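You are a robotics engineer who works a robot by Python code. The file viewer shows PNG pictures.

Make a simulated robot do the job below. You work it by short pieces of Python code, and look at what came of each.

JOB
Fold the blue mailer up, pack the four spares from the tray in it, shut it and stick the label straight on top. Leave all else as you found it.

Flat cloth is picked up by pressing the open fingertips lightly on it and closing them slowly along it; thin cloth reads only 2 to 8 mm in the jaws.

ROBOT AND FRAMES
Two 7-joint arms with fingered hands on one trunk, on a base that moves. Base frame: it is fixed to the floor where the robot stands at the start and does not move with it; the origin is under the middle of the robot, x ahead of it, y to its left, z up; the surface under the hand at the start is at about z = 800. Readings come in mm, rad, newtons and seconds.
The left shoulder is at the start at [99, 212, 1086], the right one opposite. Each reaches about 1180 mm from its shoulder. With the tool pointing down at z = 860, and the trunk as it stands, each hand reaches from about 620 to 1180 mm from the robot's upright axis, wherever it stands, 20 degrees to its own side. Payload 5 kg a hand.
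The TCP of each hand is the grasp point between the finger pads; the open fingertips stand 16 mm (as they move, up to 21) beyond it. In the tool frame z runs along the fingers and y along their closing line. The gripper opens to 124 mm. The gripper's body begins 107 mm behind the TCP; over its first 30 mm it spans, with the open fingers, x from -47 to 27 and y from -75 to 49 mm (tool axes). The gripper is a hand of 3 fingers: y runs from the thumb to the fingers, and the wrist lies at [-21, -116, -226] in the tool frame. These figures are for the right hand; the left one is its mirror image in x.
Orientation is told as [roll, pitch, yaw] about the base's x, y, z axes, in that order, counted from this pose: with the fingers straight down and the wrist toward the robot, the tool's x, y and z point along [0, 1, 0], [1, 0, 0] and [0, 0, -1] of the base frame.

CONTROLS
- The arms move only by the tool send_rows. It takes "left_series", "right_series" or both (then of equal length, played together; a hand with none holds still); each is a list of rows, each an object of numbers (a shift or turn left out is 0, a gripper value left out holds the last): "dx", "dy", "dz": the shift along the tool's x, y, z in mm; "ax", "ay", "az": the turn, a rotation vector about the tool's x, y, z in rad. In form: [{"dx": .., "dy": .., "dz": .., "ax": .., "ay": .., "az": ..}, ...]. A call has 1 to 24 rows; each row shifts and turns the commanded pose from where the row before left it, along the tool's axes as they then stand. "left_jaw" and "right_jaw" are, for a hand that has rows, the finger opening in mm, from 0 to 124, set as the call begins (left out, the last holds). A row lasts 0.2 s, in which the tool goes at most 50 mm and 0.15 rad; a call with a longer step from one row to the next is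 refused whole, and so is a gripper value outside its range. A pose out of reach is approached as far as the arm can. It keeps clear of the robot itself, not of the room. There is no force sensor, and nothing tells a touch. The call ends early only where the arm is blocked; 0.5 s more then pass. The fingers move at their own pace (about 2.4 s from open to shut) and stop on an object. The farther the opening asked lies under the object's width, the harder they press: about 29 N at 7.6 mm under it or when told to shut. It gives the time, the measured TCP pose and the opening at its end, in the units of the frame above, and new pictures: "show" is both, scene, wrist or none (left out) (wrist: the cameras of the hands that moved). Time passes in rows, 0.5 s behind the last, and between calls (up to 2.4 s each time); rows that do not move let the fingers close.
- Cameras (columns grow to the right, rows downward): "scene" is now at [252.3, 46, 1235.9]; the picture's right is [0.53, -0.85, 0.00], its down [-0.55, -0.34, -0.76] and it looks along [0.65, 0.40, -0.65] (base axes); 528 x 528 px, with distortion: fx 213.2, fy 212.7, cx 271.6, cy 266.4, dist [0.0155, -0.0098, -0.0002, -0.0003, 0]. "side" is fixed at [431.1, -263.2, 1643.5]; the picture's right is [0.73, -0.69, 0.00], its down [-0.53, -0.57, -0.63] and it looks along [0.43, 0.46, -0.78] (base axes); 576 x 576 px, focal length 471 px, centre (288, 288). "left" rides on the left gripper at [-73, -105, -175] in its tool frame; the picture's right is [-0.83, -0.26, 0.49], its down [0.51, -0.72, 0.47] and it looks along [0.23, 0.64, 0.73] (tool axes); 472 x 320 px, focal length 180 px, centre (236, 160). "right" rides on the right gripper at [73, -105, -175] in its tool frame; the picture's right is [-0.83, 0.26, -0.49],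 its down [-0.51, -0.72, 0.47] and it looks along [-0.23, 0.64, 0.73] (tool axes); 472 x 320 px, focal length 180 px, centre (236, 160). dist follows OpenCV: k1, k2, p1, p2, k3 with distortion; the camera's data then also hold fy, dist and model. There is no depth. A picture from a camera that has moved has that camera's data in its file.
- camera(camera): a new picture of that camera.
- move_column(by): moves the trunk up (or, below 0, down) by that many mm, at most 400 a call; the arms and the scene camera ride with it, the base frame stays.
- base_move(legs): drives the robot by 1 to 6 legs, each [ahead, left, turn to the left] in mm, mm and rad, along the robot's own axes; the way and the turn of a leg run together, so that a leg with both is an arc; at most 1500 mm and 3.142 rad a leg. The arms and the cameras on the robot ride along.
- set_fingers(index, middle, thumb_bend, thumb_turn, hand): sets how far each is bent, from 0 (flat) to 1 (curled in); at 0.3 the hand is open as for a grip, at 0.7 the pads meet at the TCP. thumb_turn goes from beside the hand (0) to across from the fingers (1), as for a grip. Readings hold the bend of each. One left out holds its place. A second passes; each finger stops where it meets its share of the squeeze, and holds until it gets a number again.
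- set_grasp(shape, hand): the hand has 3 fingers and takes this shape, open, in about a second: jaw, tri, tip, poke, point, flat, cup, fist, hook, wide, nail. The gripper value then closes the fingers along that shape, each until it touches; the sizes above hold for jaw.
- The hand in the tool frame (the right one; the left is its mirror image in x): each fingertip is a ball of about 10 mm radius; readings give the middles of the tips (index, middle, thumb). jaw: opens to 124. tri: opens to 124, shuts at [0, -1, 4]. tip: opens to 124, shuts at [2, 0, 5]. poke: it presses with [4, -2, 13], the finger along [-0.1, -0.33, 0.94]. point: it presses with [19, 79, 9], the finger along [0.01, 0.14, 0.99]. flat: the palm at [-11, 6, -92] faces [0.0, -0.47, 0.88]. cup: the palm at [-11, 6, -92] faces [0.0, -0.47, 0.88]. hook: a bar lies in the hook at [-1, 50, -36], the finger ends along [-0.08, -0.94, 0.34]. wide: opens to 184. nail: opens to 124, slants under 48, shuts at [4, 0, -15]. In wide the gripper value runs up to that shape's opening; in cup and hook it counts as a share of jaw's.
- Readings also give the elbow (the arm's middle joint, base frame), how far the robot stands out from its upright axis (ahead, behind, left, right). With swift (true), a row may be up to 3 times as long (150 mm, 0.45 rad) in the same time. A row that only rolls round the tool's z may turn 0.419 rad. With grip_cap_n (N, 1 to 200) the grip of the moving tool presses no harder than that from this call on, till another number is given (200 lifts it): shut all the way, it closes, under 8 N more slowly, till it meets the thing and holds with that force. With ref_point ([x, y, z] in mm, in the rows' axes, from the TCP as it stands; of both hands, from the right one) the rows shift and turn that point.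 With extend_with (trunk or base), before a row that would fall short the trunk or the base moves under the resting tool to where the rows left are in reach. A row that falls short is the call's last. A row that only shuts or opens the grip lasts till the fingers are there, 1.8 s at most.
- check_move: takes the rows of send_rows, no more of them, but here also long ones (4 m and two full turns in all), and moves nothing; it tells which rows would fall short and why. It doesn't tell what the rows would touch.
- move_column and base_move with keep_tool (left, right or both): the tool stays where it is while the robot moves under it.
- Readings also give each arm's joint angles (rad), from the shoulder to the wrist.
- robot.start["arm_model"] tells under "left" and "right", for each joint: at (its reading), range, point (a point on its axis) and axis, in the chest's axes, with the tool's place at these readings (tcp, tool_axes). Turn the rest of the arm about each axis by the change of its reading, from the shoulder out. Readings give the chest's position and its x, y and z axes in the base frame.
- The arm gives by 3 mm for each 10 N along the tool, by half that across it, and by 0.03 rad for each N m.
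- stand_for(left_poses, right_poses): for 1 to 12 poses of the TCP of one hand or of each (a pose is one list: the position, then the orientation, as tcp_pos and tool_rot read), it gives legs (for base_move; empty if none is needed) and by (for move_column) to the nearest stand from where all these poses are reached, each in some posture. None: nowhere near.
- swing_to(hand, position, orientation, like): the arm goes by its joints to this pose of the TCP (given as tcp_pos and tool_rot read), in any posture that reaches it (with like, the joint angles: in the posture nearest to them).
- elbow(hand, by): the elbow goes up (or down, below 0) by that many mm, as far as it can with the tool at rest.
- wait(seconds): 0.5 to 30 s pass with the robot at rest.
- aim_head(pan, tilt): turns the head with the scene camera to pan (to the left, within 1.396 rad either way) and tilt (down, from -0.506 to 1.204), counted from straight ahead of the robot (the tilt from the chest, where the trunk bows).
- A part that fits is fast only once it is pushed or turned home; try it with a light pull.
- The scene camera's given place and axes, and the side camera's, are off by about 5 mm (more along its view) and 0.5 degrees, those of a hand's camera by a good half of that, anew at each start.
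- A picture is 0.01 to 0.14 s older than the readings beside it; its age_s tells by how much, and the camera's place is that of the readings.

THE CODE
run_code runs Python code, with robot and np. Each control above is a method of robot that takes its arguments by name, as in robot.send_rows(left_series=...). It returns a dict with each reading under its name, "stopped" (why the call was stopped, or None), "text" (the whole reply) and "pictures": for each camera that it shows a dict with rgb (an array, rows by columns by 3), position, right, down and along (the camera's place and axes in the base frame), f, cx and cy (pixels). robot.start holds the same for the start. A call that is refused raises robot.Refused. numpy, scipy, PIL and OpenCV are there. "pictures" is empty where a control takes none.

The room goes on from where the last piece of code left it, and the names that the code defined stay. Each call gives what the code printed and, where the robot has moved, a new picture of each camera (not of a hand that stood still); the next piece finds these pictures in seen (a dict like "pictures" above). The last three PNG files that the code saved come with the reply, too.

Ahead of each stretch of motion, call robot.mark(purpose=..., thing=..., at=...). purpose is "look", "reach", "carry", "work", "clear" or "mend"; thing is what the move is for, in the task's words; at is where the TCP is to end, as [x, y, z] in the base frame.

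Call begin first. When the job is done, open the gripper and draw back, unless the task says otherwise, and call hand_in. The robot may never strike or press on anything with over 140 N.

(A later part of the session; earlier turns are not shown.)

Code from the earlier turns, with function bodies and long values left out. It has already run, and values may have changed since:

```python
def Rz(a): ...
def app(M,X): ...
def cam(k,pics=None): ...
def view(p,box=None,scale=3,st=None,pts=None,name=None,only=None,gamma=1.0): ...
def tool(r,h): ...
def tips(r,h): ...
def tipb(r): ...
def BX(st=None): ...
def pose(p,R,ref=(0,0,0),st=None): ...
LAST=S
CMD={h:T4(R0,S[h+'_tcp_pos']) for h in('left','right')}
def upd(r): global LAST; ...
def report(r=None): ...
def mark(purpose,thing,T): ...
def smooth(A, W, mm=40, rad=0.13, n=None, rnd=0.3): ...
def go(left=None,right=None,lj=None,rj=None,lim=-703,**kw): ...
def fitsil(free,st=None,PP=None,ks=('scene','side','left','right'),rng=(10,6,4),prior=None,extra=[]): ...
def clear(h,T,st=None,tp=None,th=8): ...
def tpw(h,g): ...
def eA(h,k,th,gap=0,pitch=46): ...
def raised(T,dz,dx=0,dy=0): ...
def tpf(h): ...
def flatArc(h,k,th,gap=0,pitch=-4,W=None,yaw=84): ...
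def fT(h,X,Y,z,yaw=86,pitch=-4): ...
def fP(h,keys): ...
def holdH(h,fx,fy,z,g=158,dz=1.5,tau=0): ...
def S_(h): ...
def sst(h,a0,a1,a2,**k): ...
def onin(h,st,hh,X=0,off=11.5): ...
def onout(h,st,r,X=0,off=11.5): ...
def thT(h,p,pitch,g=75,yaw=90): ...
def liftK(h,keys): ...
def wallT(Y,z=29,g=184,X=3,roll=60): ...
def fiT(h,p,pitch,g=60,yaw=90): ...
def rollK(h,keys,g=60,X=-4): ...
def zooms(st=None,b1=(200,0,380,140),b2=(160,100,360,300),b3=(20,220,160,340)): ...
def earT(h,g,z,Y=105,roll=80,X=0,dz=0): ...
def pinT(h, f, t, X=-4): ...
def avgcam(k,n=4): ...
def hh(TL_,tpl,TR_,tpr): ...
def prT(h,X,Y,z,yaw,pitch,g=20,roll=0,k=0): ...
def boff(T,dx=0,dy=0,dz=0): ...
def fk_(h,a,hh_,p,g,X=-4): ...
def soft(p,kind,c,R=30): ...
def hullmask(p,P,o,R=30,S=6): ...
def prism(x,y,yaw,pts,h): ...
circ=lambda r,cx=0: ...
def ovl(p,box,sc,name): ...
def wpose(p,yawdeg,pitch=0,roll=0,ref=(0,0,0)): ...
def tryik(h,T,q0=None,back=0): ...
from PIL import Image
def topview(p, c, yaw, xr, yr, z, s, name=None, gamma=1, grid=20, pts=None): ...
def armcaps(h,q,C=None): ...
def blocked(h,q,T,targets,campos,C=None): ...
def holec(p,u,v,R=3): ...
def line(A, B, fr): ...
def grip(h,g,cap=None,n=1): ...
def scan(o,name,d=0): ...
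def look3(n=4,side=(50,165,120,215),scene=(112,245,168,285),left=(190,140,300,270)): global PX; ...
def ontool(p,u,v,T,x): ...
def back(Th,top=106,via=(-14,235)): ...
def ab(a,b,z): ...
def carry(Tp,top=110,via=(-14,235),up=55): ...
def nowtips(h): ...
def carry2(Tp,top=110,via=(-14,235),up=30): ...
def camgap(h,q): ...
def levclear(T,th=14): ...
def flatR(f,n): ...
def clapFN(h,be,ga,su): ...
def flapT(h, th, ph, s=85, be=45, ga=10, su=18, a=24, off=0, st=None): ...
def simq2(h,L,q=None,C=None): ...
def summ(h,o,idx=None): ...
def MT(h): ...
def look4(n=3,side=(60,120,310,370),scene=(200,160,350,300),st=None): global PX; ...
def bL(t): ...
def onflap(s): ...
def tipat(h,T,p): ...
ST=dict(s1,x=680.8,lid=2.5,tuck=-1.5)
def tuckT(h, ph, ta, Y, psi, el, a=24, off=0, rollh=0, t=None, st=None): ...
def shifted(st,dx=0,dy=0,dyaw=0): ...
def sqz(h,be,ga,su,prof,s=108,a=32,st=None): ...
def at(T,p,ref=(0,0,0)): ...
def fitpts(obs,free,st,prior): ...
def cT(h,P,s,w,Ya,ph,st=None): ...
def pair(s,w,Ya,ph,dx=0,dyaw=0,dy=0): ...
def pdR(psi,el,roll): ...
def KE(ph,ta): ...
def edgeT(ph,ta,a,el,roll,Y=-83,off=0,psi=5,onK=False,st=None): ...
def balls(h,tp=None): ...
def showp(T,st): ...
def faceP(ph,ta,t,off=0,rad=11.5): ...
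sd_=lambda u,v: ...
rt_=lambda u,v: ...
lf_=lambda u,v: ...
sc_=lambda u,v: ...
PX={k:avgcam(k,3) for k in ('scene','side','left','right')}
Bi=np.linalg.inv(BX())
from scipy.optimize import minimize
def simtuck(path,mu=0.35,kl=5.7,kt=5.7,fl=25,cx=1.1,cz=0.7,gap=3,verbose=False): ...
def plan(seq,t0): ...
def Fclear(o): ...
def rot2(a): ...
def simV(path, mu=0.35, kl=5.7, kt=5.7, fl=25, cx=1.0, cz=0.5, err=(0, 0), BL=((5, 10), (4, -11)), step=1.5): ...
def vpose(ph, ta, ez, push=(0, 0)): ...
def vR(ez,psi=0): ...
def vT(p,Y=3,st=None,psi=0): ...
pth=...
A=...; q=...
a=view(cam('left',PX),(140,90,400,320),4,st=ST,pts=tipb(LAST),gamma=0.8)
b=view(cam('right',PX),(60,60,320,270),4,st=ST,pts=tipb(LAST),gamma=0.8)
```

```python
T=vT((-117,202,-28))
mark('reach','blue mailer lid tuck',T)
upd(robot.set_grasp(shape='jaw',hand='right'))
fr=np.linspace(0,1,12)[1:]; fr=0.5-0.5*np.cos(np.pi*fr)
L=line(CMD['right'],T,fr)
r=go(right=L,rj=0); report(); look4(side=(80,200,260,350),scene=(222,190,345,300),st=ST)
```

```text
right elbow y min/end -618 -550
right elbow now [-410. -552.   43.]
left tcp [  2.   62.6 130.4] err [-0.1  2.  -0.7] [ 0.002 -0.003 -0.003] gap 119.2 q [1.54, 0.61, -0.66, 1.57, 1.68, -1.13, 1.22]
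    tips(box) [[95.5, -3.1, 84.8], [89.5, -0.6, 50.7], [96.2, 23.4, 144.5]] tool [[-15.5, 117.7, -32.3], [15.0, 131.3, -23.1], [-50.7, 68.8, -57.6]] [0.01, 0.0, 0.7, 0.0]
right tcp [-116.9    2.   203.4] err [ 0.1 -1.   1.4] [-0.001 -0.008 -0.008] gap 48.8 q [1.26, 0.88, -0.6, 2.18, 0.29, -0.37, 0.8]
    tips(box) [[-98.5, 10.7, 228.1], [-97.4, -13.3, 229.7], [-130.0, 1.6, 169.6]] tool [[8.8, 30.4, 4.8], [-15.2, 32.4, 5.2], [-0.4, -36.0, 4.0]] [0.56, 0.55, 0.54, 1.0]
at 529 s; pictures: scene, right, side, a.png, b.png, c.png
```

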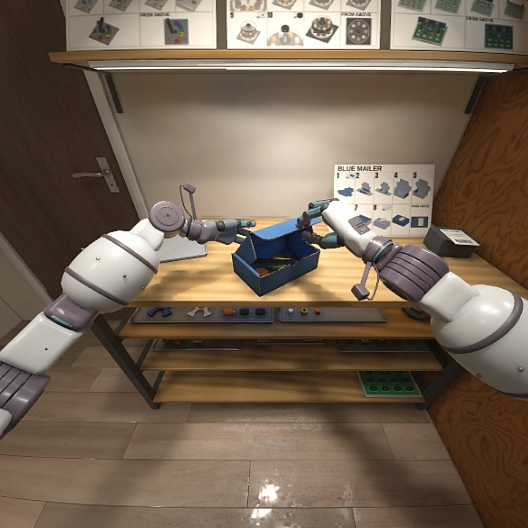

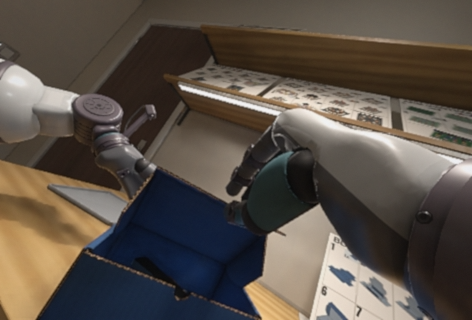

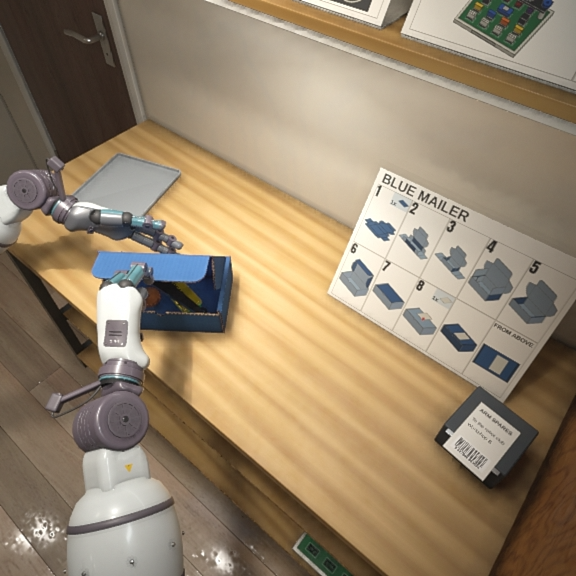

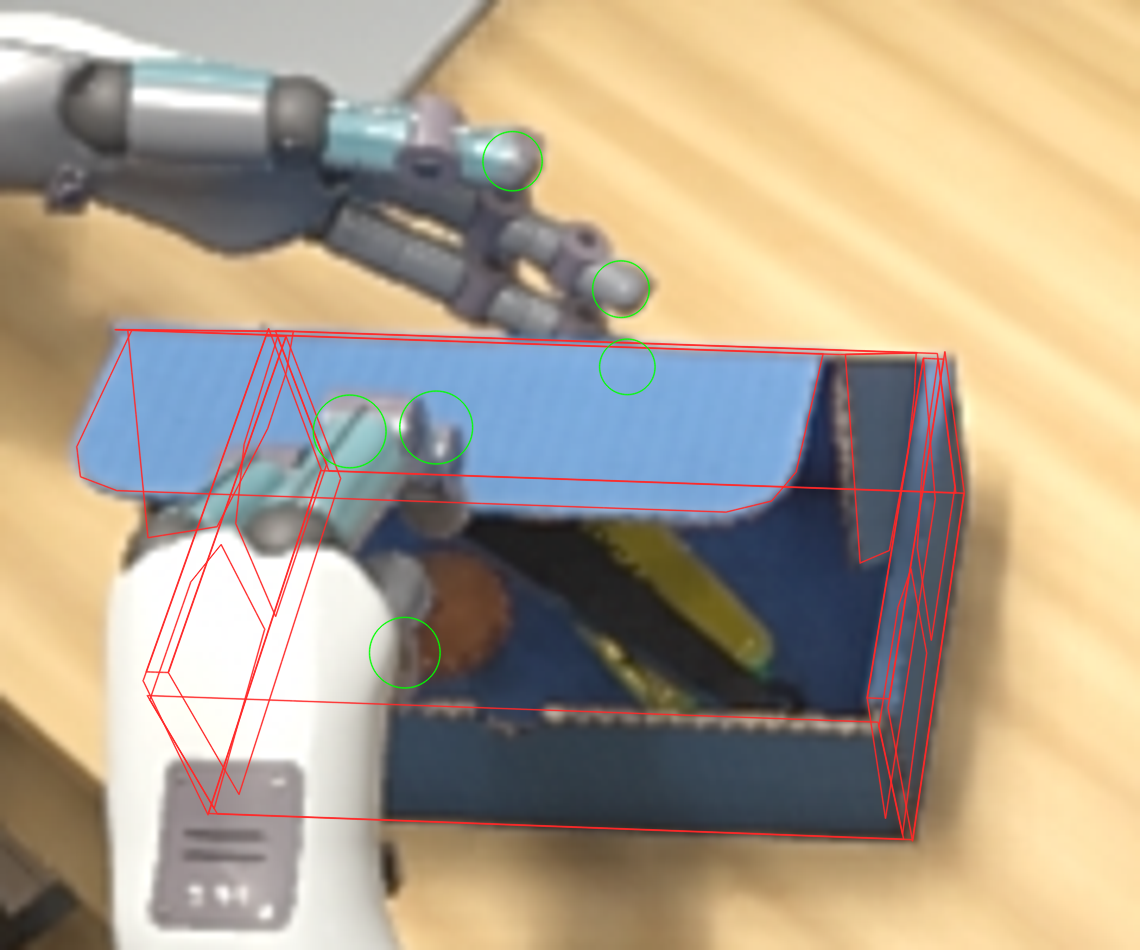

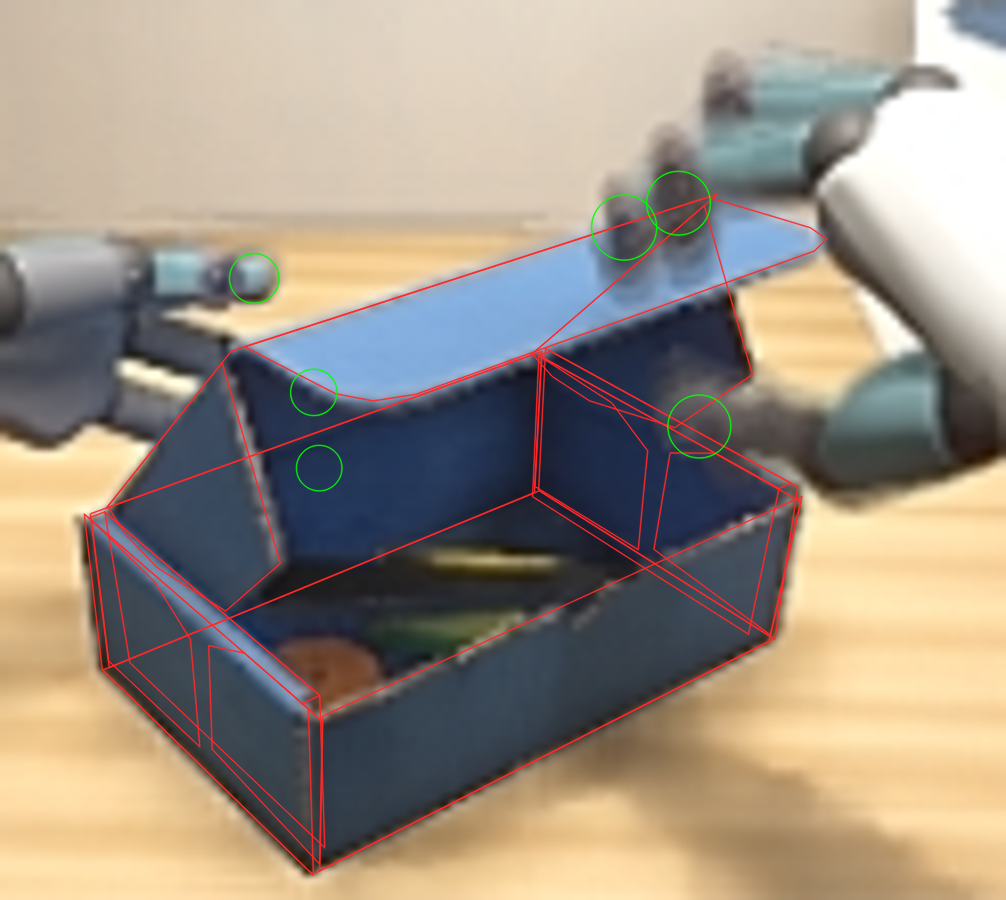

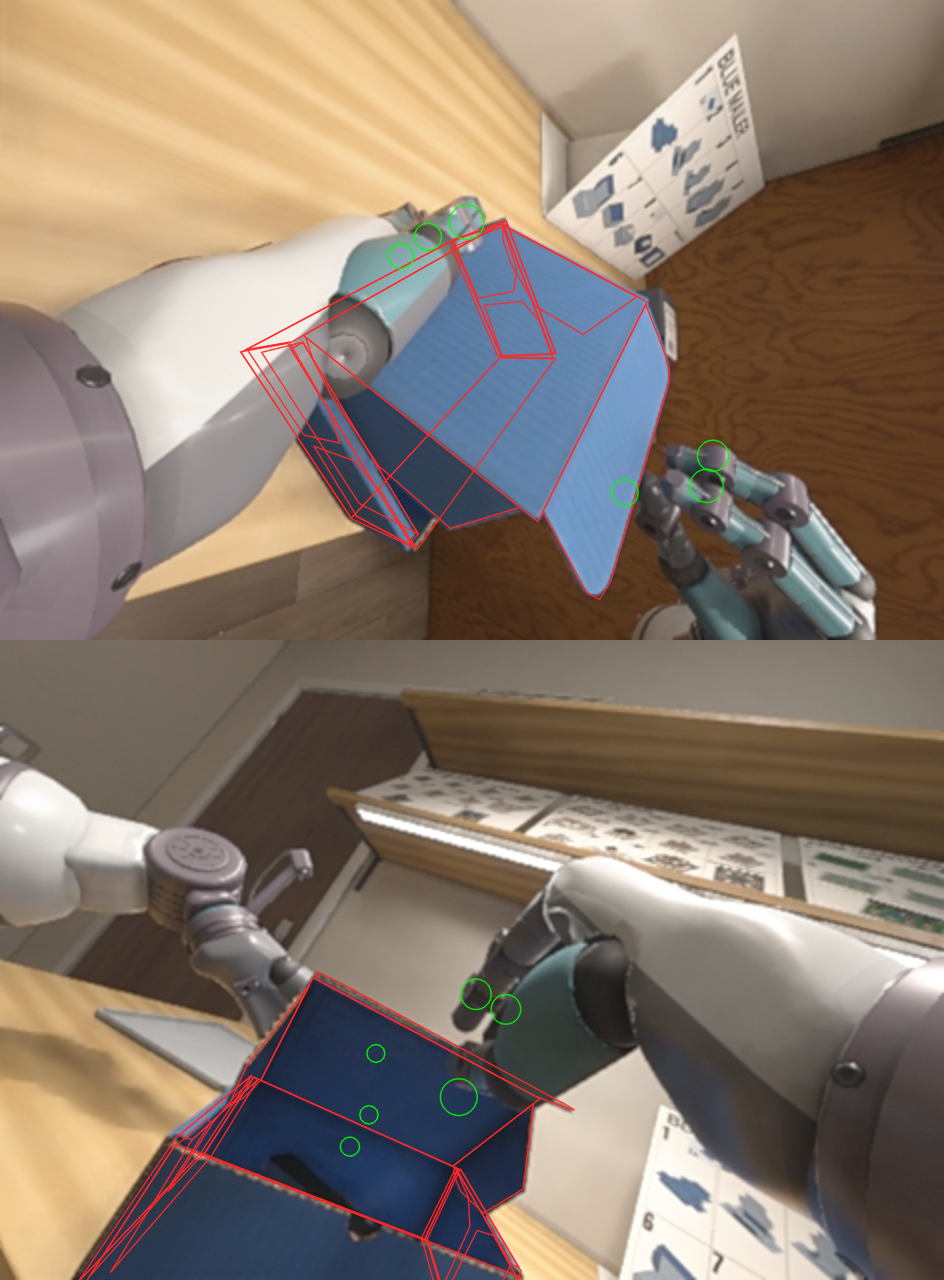

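```python
r=robot.camera(camera='right'); print(list(r.keys()))
if 'right_fingertips' in r: upd(r)
report()
PX={k:avgcam(k,3) for k in ('scene','side','left','right')}
print(np.round(app(Bi,app(CMD['right'],nowtips('right'))),1), np.round(nowtips('right'),1))
tp=[[*x,10] for x in app(tool(LAST,'right'),nowtips('right'))]
view(cam('scene',PX),(250,190,345,270),10,name='b.png',st=ST,pts=tp,gamma=0.8,only=['tuck','lid'])
a=view(cam('left',PX),(260,170,420,310),6,st=ST,pts=tp,gamma=0.7,only=['tuck']); b=view(cam('right',PX),(150,140,310,260),6,st=ST,pts=tp,gamma=0.6,only=['tuck']); Image.fromarray(np.vstack([a,b])).save('c.png')
```

```text
['stopped', 'text', 'taken', 'pictures']
left tcp [  2.   62.6 130.4] err [-0.1  2.  -0.7] [ 0.002 -0.003 -0.003] gap 119.2 q [1.54, 0.61, -0.66, 1.57, 1.68, -1.13, 1.22]
    tips(box) [[95.5, -3.1, 84.8], [89.5, -0.6, 50.7], [96.2, 23.4, 144.5]] tool [[-15.5, 117.7, -32.3], [15.0, 131.3, -23.1], [-50.7, 68.8, -57.6]] [0.01, 0.0, 0.7, 0.0]
right tcp [-116.9    2.   203.4] err [ 0.1 -1.   1.4] [-0.001 -0.008 -0.008] gap 48.8 q [1.26, 0.88, -0.6, 2.18, 0.29, -0.37, 0.8]
    tips(box) [[-98.5, 10.7, 228.1], [-97.4, -13.3, 229.7], [-130.0, 1.6, 169.6]] tool [[8.8, 30.4, 4.8], [-15.2, 32.4, 5.2], [-0.4, -36.0, 4.0]] [0.56, 0.55, 0.54, 1.0]
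[[-106.9   10.9  208.8]
 [-107.1  -12.   207.8]
 [-119.8    3.1  186.2]] [[  7.9  10.8   5.7]
 [-15.    9.8   6. ]
 [  0.1 -15.3   4.9]]
at 529 s; pictures: scene, side, b.png, c.png
```

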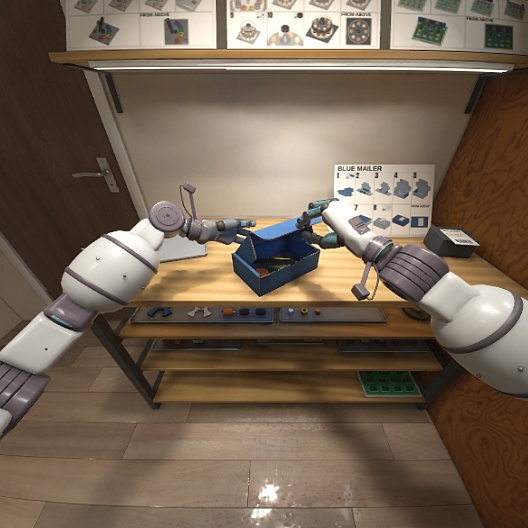

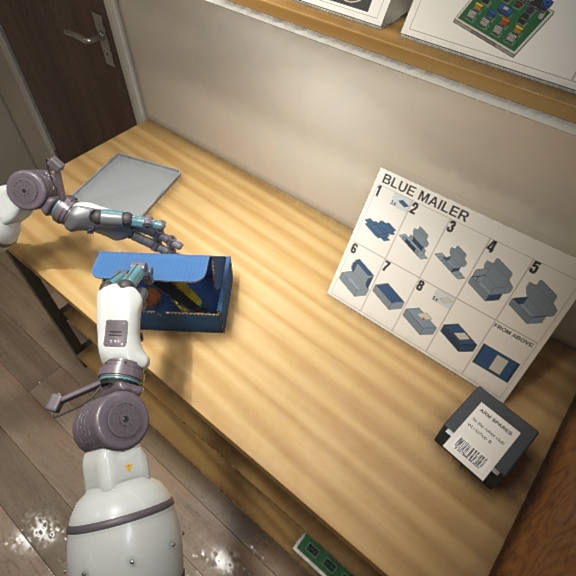

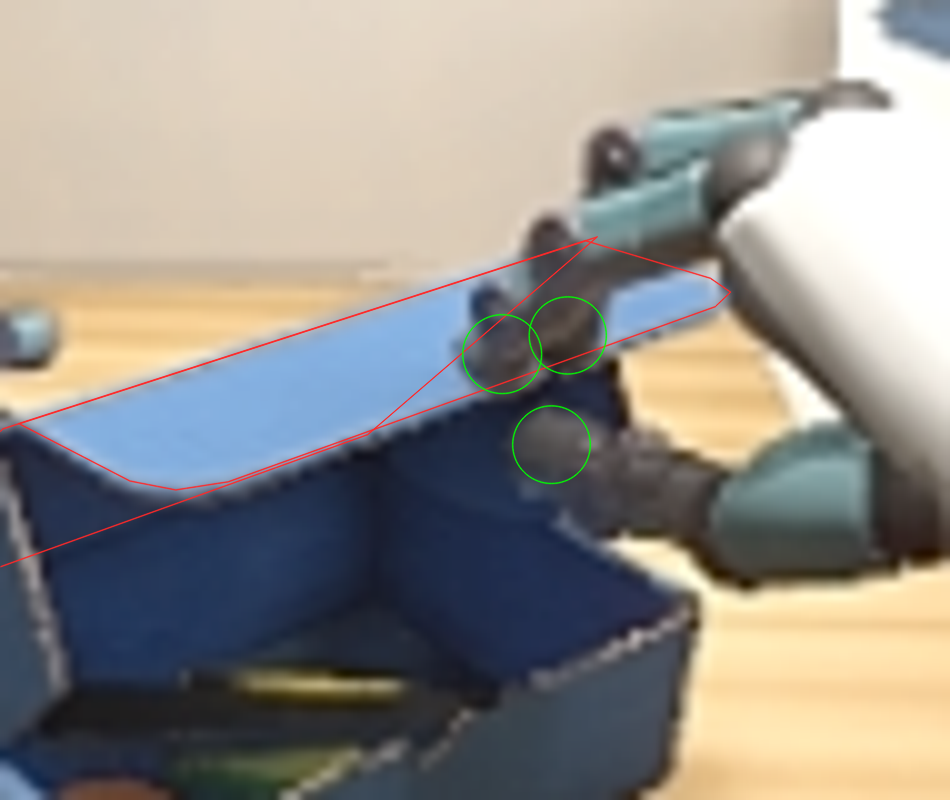

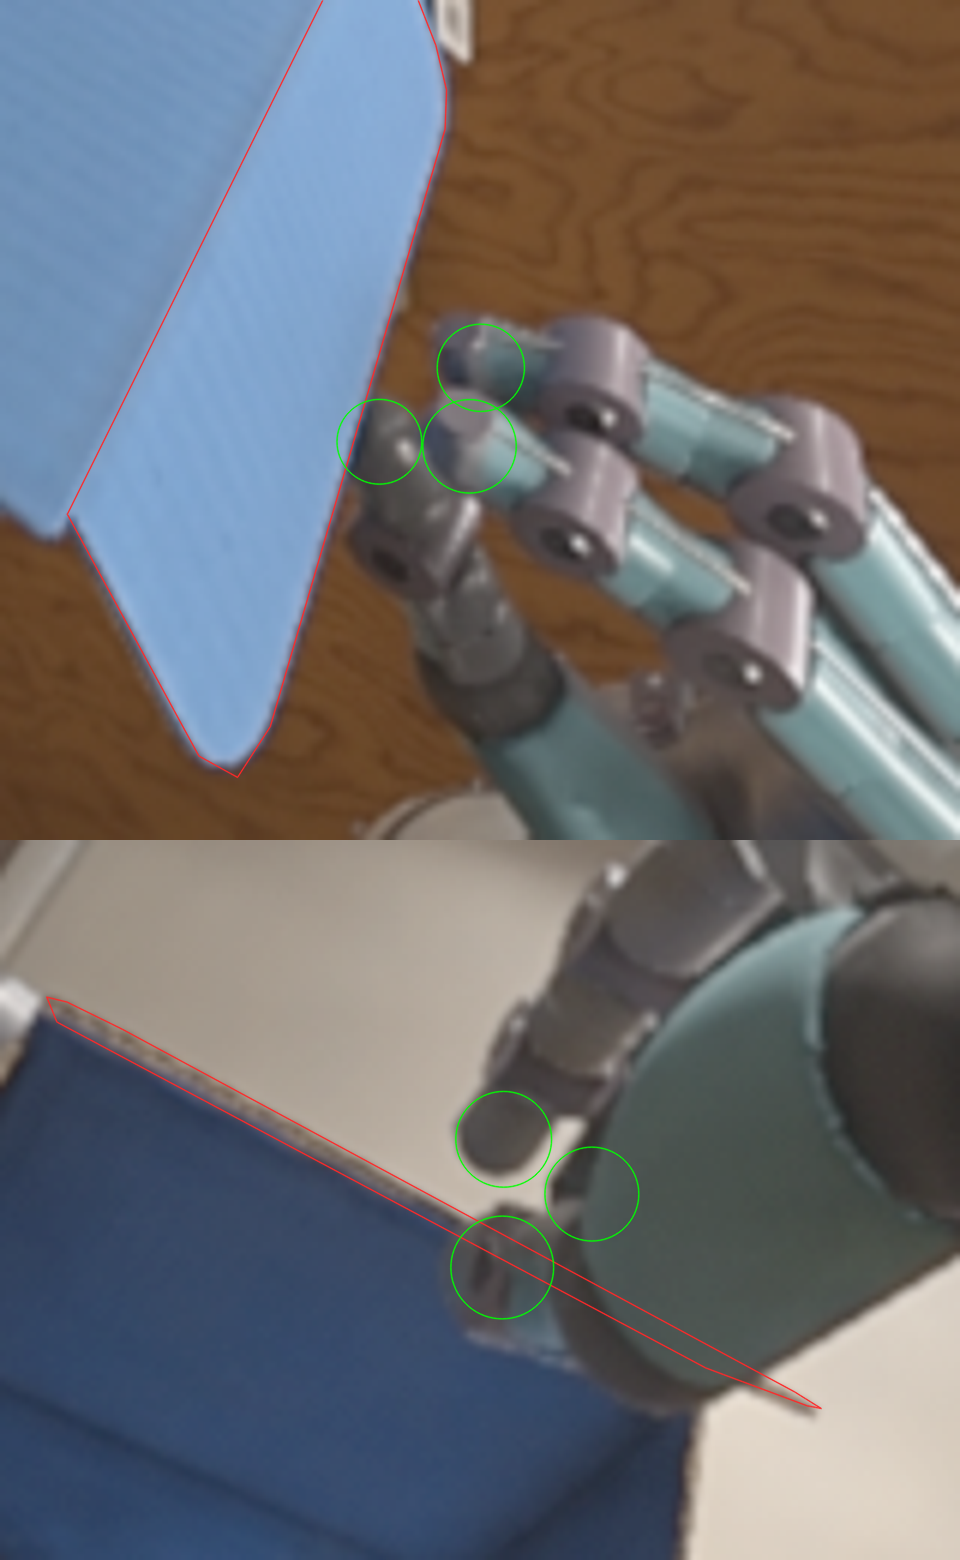

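```python
for i in range(3):
    print(np.round(nowtips('right'),1).tolist())
r=robot.camera(camera='right'); print(r['text'], r['taken'])
print(LAST['text'][:1500])
```

```text
[[7.9, 10.8, 5.7], [-15.0, 9.8, 6.0], [0.1, -15.3, 4.9]]
[[7.9, 10.8, 5.7], [-15.0, 9.8, 6.0], [0.1, -15.3, 4.9]]
[[7.9, 10.8, 5.7], [-15.0, 9.8, 6.0], [0.1, -15.3, 4.9]]
taken 
t: 527.6
left_tcp_pos: [648.6, 418.4, 930.4]
left_tool_rot: [-1.37, 0.573, -0.093]
left_finger_gap: 119.2
left_shape: flat
left_bend: [0.01, 0.0, 0.7, 0.0]
left_fingertips: [[-15.5, 117.7, -32.3], [15.0, 131.3, -23.1], [-50.7, 68.8, -57.6]]
left_joint angles: [1.536, 0.609, -0.658, 1.566, 1.682, -1.131, 1.223]
left_elbow: [202.0, 802.9, 852.6]
right_tcp_pos: [605.7, 292.1, 1003.4]
right_tool_rot: [-0.003, -1.09, 0.767]
right_finger_gap: 48.8
right_shape: jaw
right_bend: [0.56, 0.55, 0.54, 1.0]
right_fingertips: [[8.8, 30.4, 4.8], [-15.2, 32.4, 5.2], [-0.4, -36.0, 4.0]]
right_joint angles: [1.26, 0.883, -0.6, 2.178, 0.293, -0.372, 0.803]
right_elbow: [208.4, -240.5, 843.0]
right joints allow a turn about the tool's z of: [2.269, -4.887]
trunk travel left (down, up): [-272.0, 292.0]
robot x, y, heading: [-172.9, 285.7, 0.124]
stands out: [960.0, 298.0, 564.0, 663.0]
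chest position: [-88.3, 295.1, 1094.5]
chest axes: [[0.7994, 0.1003, -0.5924], [-0.1245, 0.9922, 0.0], [0.5878, 0.0737, 0.8056]]
head pan, tilt: [0.0, 0.62]
at 529 s; pictures: scene, side
```

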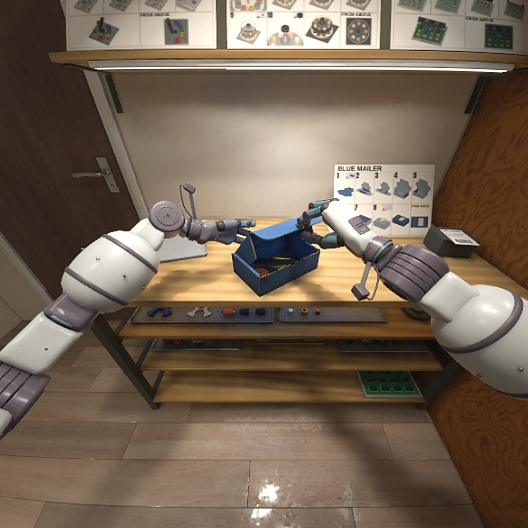

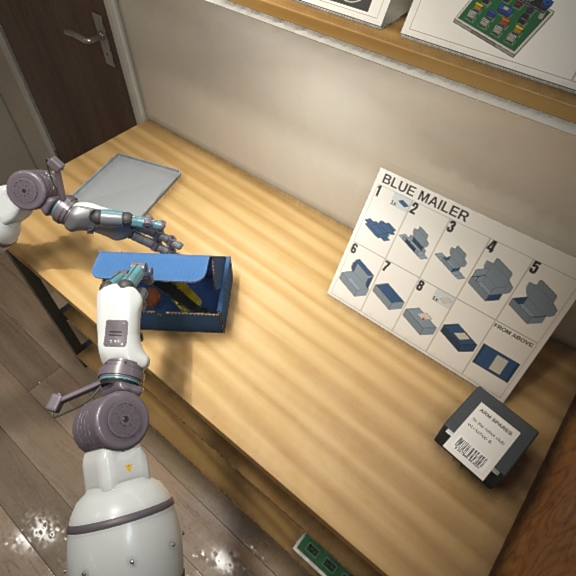

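```python
pth=[(-104,198,-28),(-99,194.5,-28),vpose(45,48,-28,(1.5,-0.5)),vpose(48,55,-28,(2.5,-1)),vpose(52,68,-28,(4,-1)),vpose(55,82,-28,(6,-1))]
print(np.round(pth))
W=[vT(p,Y=3.5) for p in pth]
L=smooth(CMD['right'],W[:2],mm=6)+smooth(W[1],W[2:],mm=9)
print(len(L)); mark('work','blue mailer lid tuck',L[-1])
r=go(right=L); report(); s3=dict(ST,lid=55,tuck=82); look4(side=(80,200,260,350),scene=(222,190,345,300),st=s3)
```

```text
[[-104.  198.  -28.]
 [ -99.  194.  -28.]
 [-102.  182.  -28.]
 [-105.  165.  -28.]
 [-104.  140.  -28.]
 [ -95.  121.  -28.]]
13
right elbow y min/end -550 -524
right elbow now [-427. -519.  -12.]
left tcp [  2.2  62.8 130.7] err [ 0.1  2.2 -0.4] [ 0.001 -0.006 -0.002] gap 119.2 q [1.54, 0.61, -0.66, 1.57, 1.68, -1.13, 1.22]
    tips(box) [[95.9, -2.8, 85.3], [91.3, -0.0, 51.5], [96.4, 23.7, 145.1]] tool [[-15.5, 117.7, -32.3], [14.7, 131.7, -24.4], [-50.7, 68.8, -57.6]] [0.01, 0.0, 0.7, 0.0]
right tcp [-94.3   3.1 121.6] err [ 1.1 -0.4  0.5] [-0.    -0.008 -0.003] gap 0.0 q [1.13, 0.79, -0.6, 2.09, 0.19, -0.27, 0.75]
    tips(box) [[-88.3, 11.3, 124.0], [-90.2, -12.2, 122.8], [-94.8, 1.8, 113.9]] tool [[8.2, 4.9, 4.1], [-15.3, 3.0, 3.1], [-1.3, -7.1, 3.1]] [0.7, 0.72, 0.7, 1.0]
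at 532 s; pictures: scene, right, side, a.png, b.png, c.png
```

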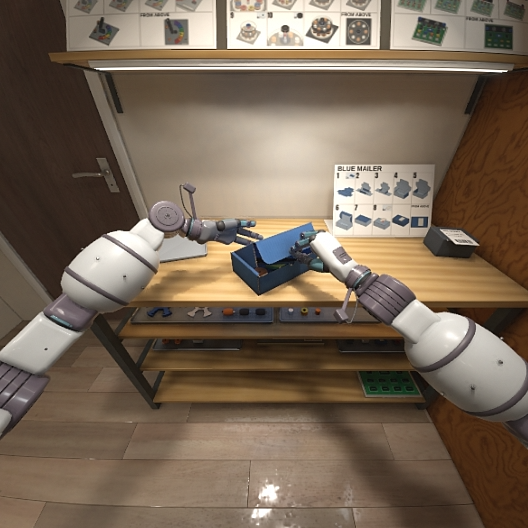

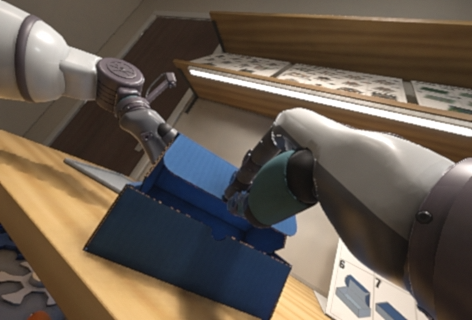

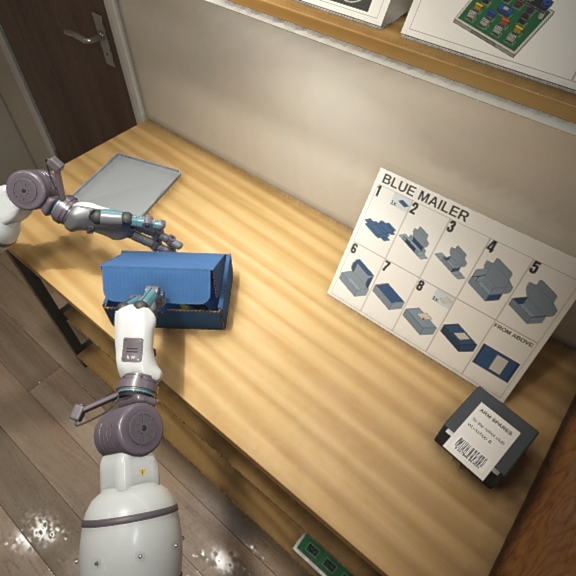

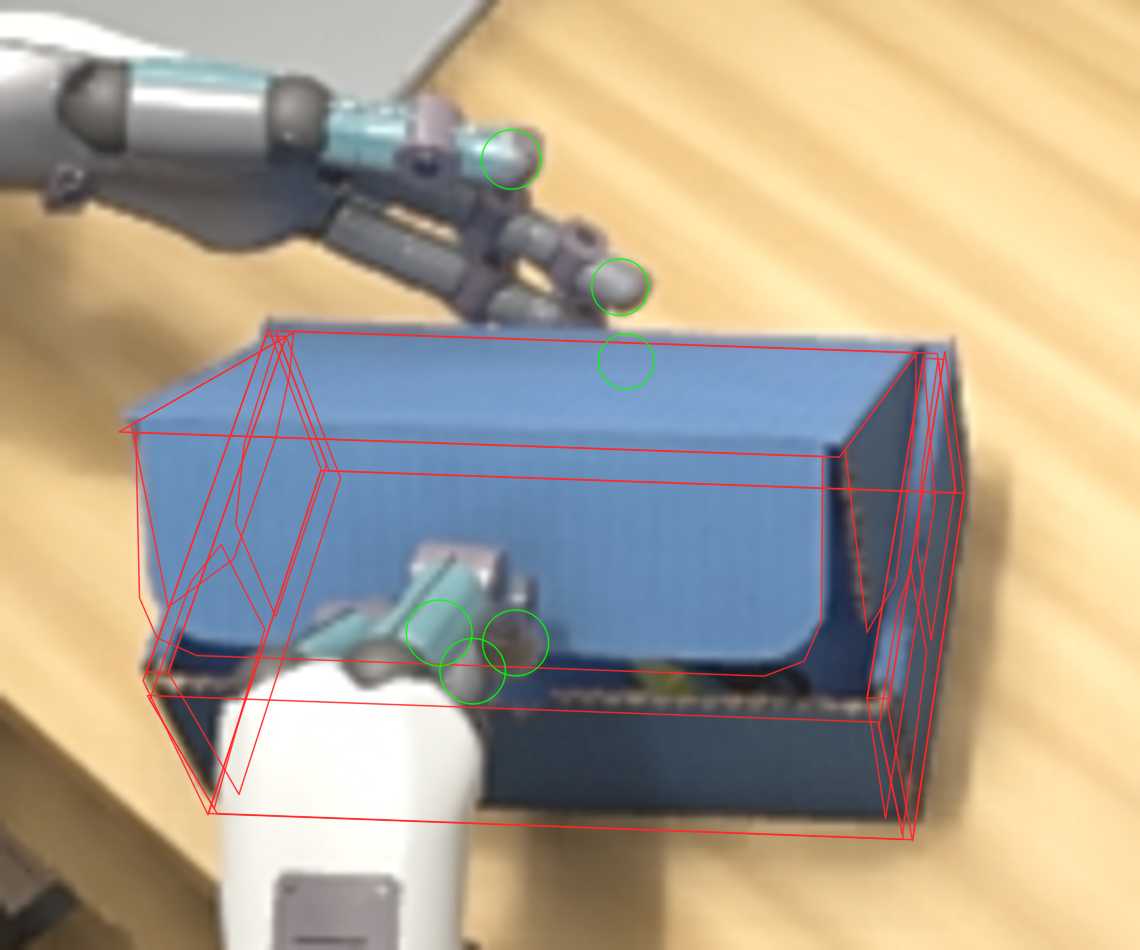

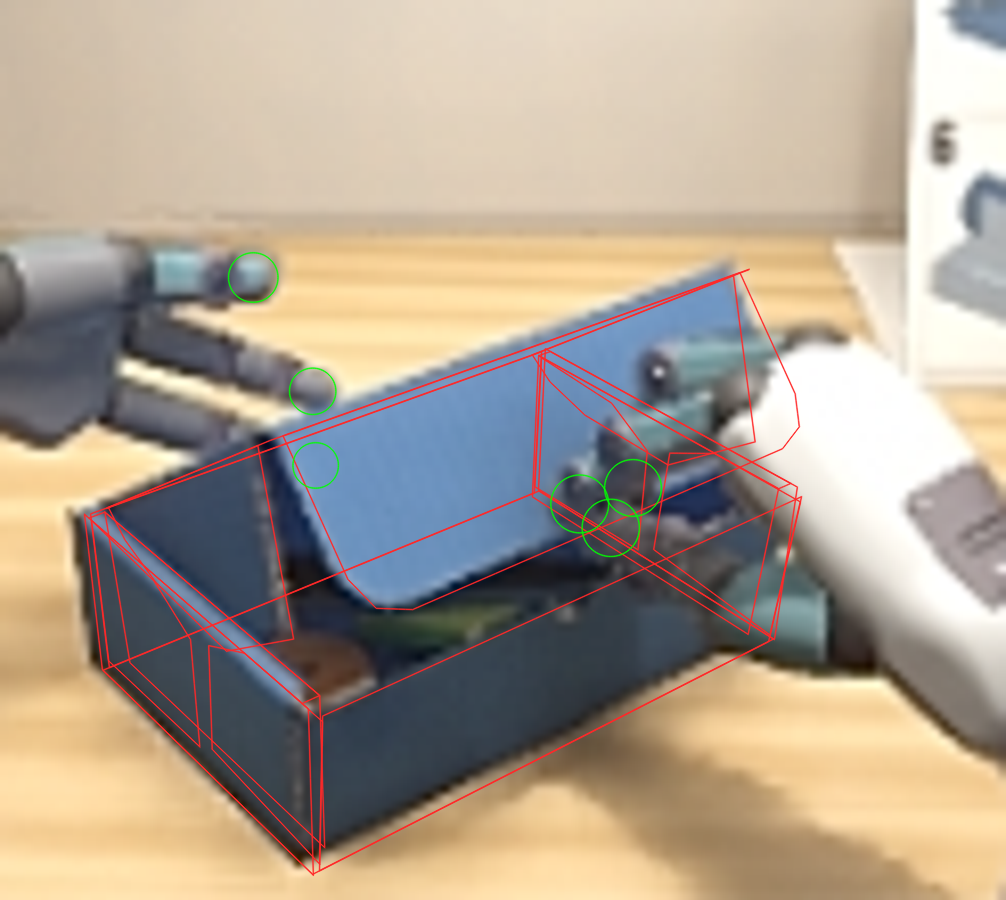

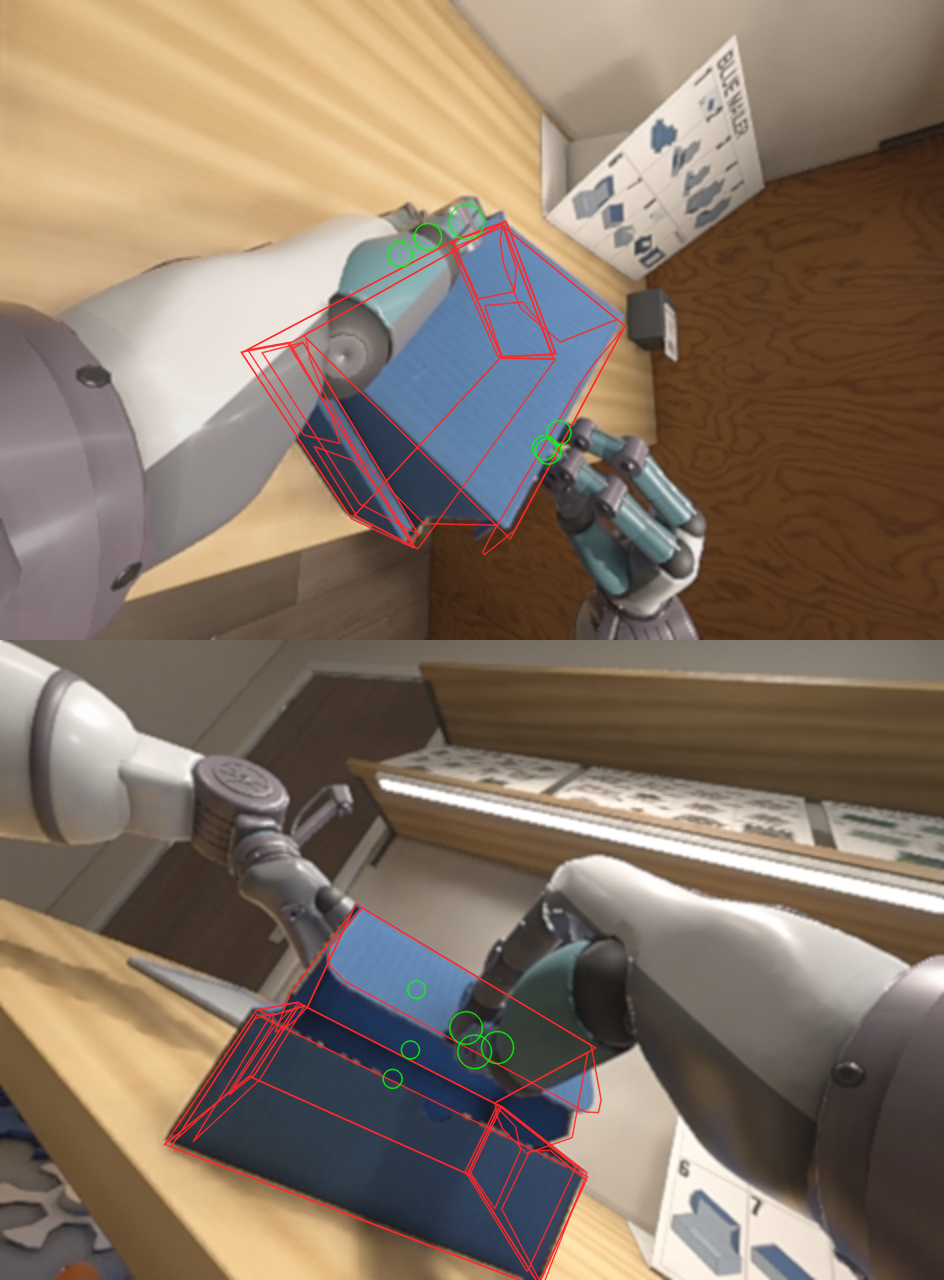

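```python
s3=shifted(dict(ST,lid=55,tuck=82),5,0,0.005)
s3=fitsil(['x','y','yaw','lid','tuck','F'],s3,prior={'lid':4,'tuck':6,'F':2},rng=(4,3))
print('shift',np.round(app(Bi,(s3['x'],s3['y'],800)),1),s3['yaw']-ST['yaw'])
B3=np.linalg.inv(BX(s3)); print(np.round(app(B3,tips(LAST,'right')),1),np.round(app(B3,tips(LAST,'left')),1)); print(KE(s3['lid'],s3['tuck']))
view(cam('side',PX),(90,235,245,345),6.5,name='a.png',st=s3,pts=tipb(LAST),gamma=0.7,only=['tuck','lid','F']); view(cam('scene',PX),(222,205,335,300),9,name='b.png',st=s3,pts=tipb(LAST),gamma=0.7,only=['tuck','lid','F','oL'])
a=view(cam('left',PX),(140,90,360,300),4.5,st=s3,pts=tipb(LAST),gamma=0.7,only=['tuck','lid','F','oL']); b=view(cam('right',PX),(90,120,310,320),4.5,st=s3,pts=tipb(LAST),gamma=0.6,only=['tuck','F']); Image.fromarray(np.vstack([a,b])).save('c.png')
```

```text
x=695.5(0) y=376.8(0) yaw=0.792(0.004) lid=55.1(0) tuck=83.5(2) F=84.4(1) | n 551 med 0.51
shift [6.6 0.1 0. ] 0.019741411564017652
[[ -94.6   13.1  124. ]
 [ -96.9  -10.3  122.8]
 [-101.3    3.8  113.9]] [[ 89.2  -4.6  85.3]
 [ 84.7  -1.8  51.5]
 [ 90.3  21.9 145.1]]
(array([-46.47428819, 162.74800048]), array([-91.43265158, 111.73089   ]))
at 532 s; pictures: a.png, b.png, c.png
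```

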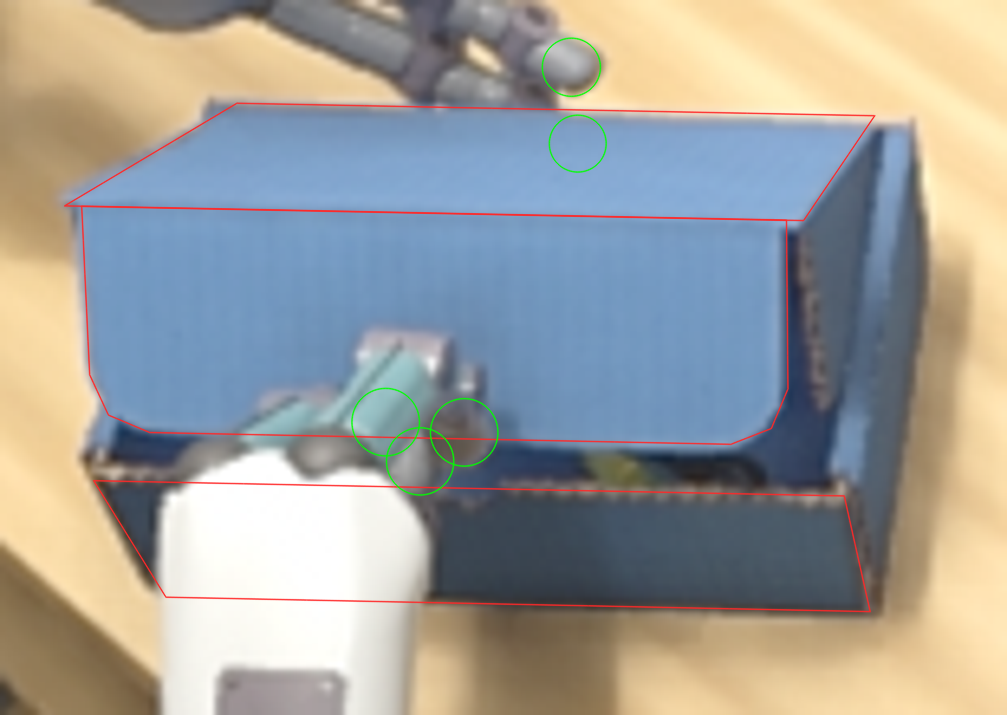

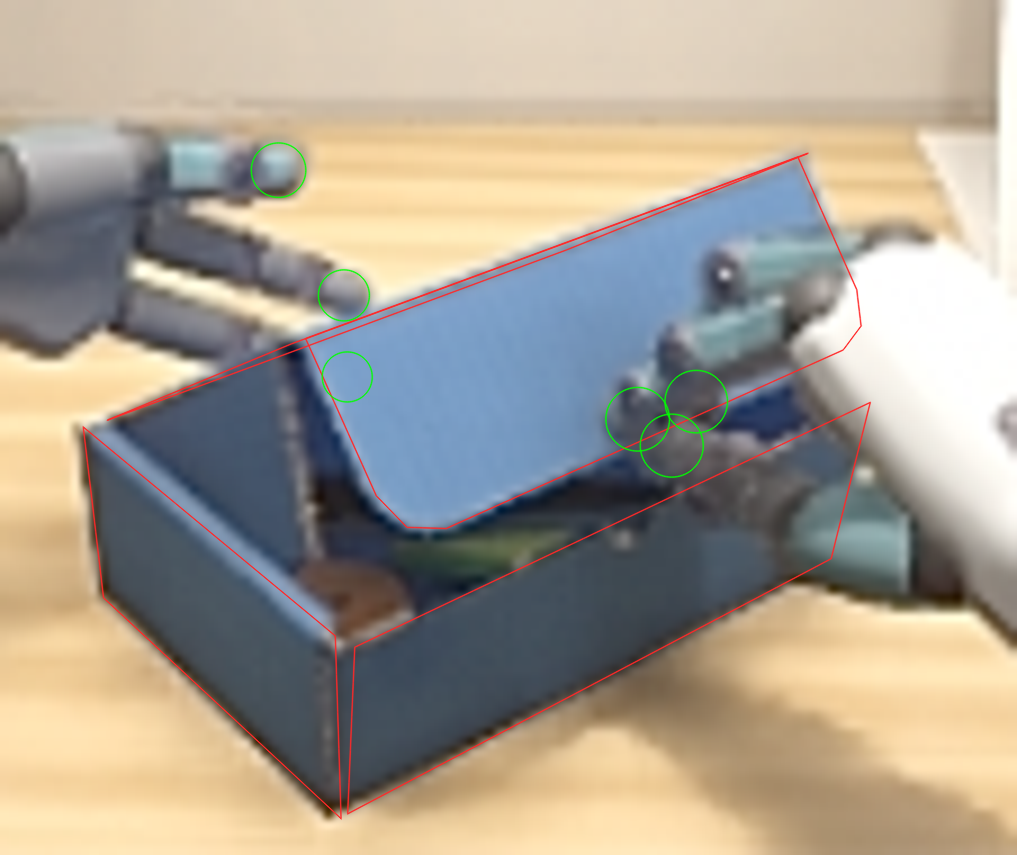

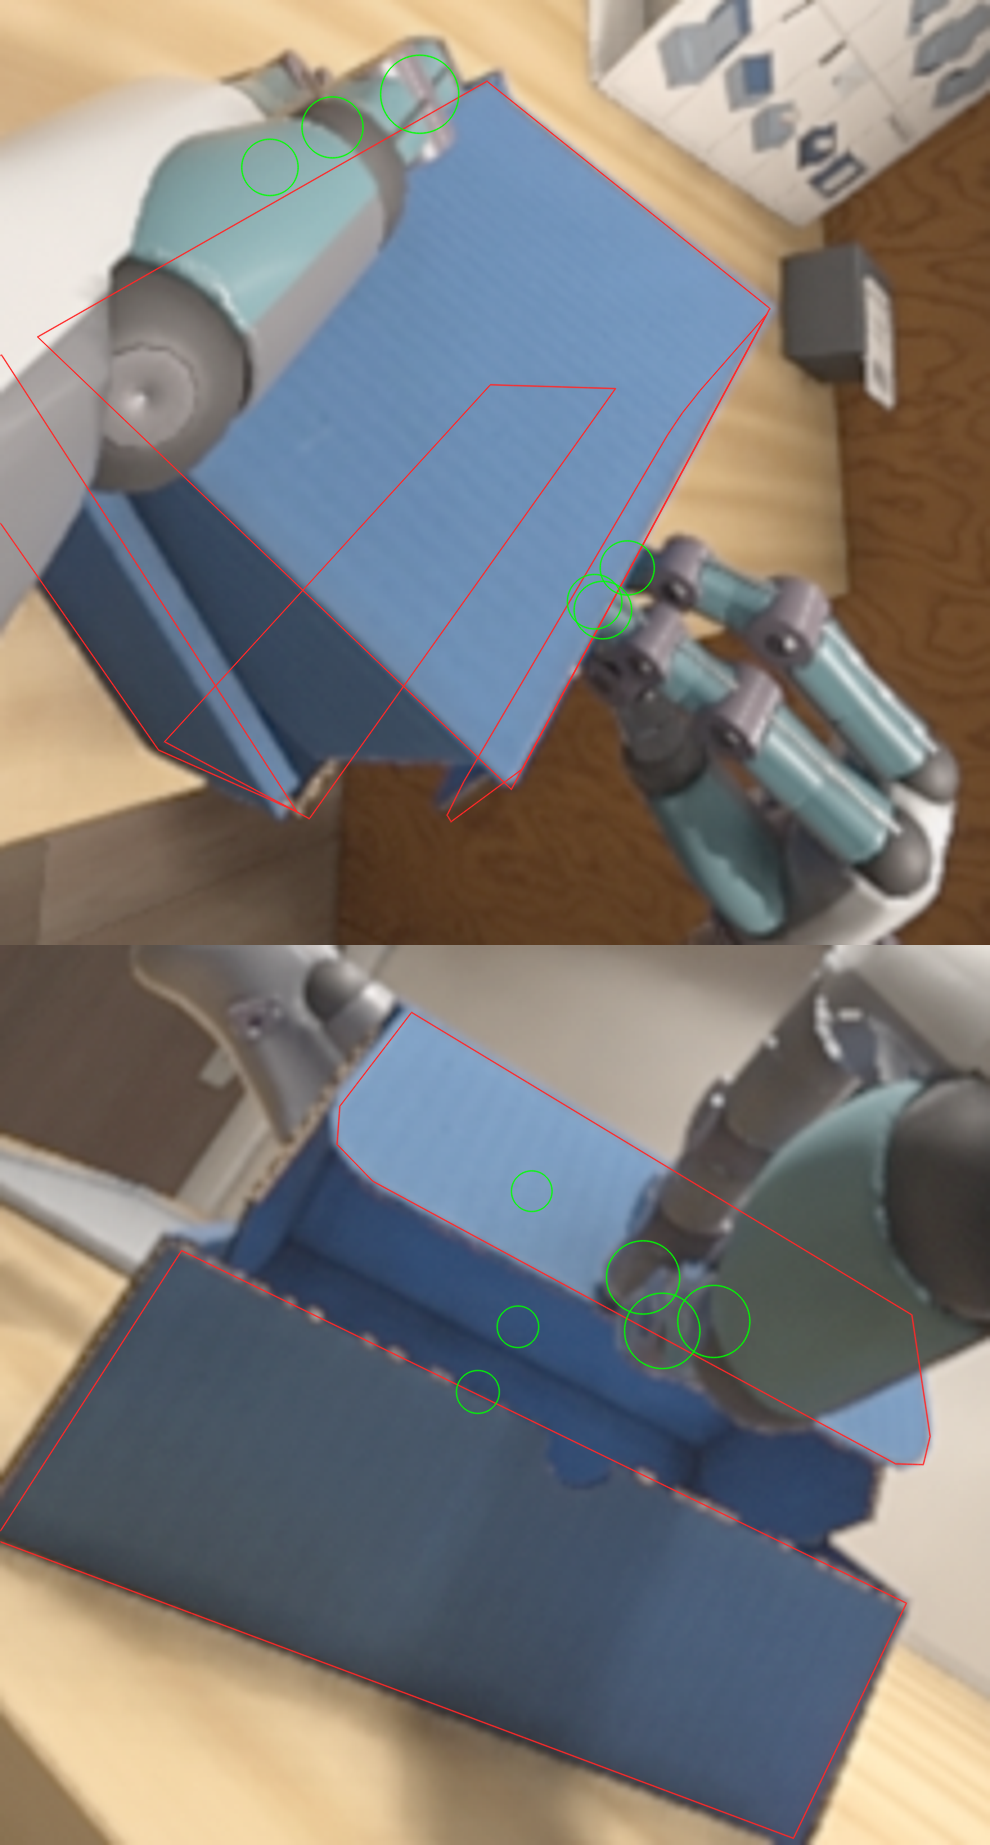

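```python
ST.update(s3); Bi=np.linalg.inv(BX())
c=app(Bi,CMD['right'][:3,3]); it=app(Bi,tips(LAST,'right'))[0]; bb=rot2(np.radians(28))@(it-c)[[0,2]]; print(np.round(c,1),np.round(bb,1))
def bT(X,z,ez,Y=3.5,st=None):
    p=np.array([X,z])-rot2(np.radians(ez))@bb; return pose((p[0],Y,p[1]),vR(ez,-0.5),st=st)
W=[bT(-86.4,113.8,-32,4.8),bT(-79,107,-38,4.3),bT(-79.2,102.5,-42,4)]
L=smooth(CMD['right'],W,mm=7,rad=0.05); print(len(L)); mark('work','blue mailer lid tuck',L[-1])
r=go(right=L); report()
def lk(s):
    view(cam('side',PX),(90,235,245,345),6.5,name='a.png',st=s,pts=tipb(LAST),gamma=0.7,only=['tuck','lid','F']); view(cam('scene',PX),(222,205,335,300),9,name='b.png',st=s,pts=tipb(LAST),gamma=0.7,only=['tuck','lid','F','oL'])
    a=view(cam('left',PX),(140,90,360,300),4.5,st=s,pts=tipb(LAST),gamma=0.7,only=['tuck','lid','F','oL']); b=view(cam('right',PX),(70,80,330,300),990/260,st=s,pts=tipb(LAST),gamma=0.6,only=['tuck','F']); Image.fromarray(np.vstack([a,b])).save('c.png')
PX={k:avgcam(k,3) for k in ('scene','side','left','right')}
s3=fitsil(['x','y','yaw','lid','F'],dict(ST,lid=60,tuck=101),prior={'lid':4,'tuck':6,'F':2},rng=(5,3)); print('shift',np.round(app(Bi,(s3['x'],s3['y'],800)),1),s3['yaw']-ST['yaw']); lk(s3)
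```

```text
[-101.8    5.5  121.1] [5.  5.9]
6
right elbow y min/end -551 -551
right elbow now [-378. -548.   73.]
left tcp [ -1.6  63.2 130.4] err [ 1.7  2.6 -0.7] [ 0.005 -0.008  0.008] gap 119.2 q [1.54, 0.61, -0.66, 1.57, 1.67, -1.13, 1.23]
    tips(box) [[91.6, -3.1, 85.0], [86.9, -0.1, 51.5], [92.3, 23.2, 144.9]] tool [[-15.5, 117.7, -32.3], [14.6, 131.4, -24.3], [-50.7, 68.8, -57.6]] [0.01, 0.0, 0.7, 0.0]
right tcp [-85.9   2.4 101.9] err [ 1.  -1.6  0.5] [-0.005 -0.002 -0.001] gap 0.0 q [1.42, 0.89, -0.86, 2.06, 0.44, -0.44, 0.7]
    tips(box) [[-79.6, 9.4, 102.4], [-81.9, -13.8, 101.5], [-87.4, 0.4, 96.9]] tool [[7.0, 4.6, 4.3], [-16.2, 2.4, 3.4], [-2.0, -4.7, 2.2]] [0.71, 0.72, 0.72, 1.0]
x=696.7(0) y=377.4(0) yaw=0.793(0.004) lid=60.2(0) F=84.3(1) | n 445 med 0.71
shift [ 1.3 -0.5  0. ] 0.0012213541235097658
at 534 s; pictures: scene, right, side, a.png, b.png, c.png
```

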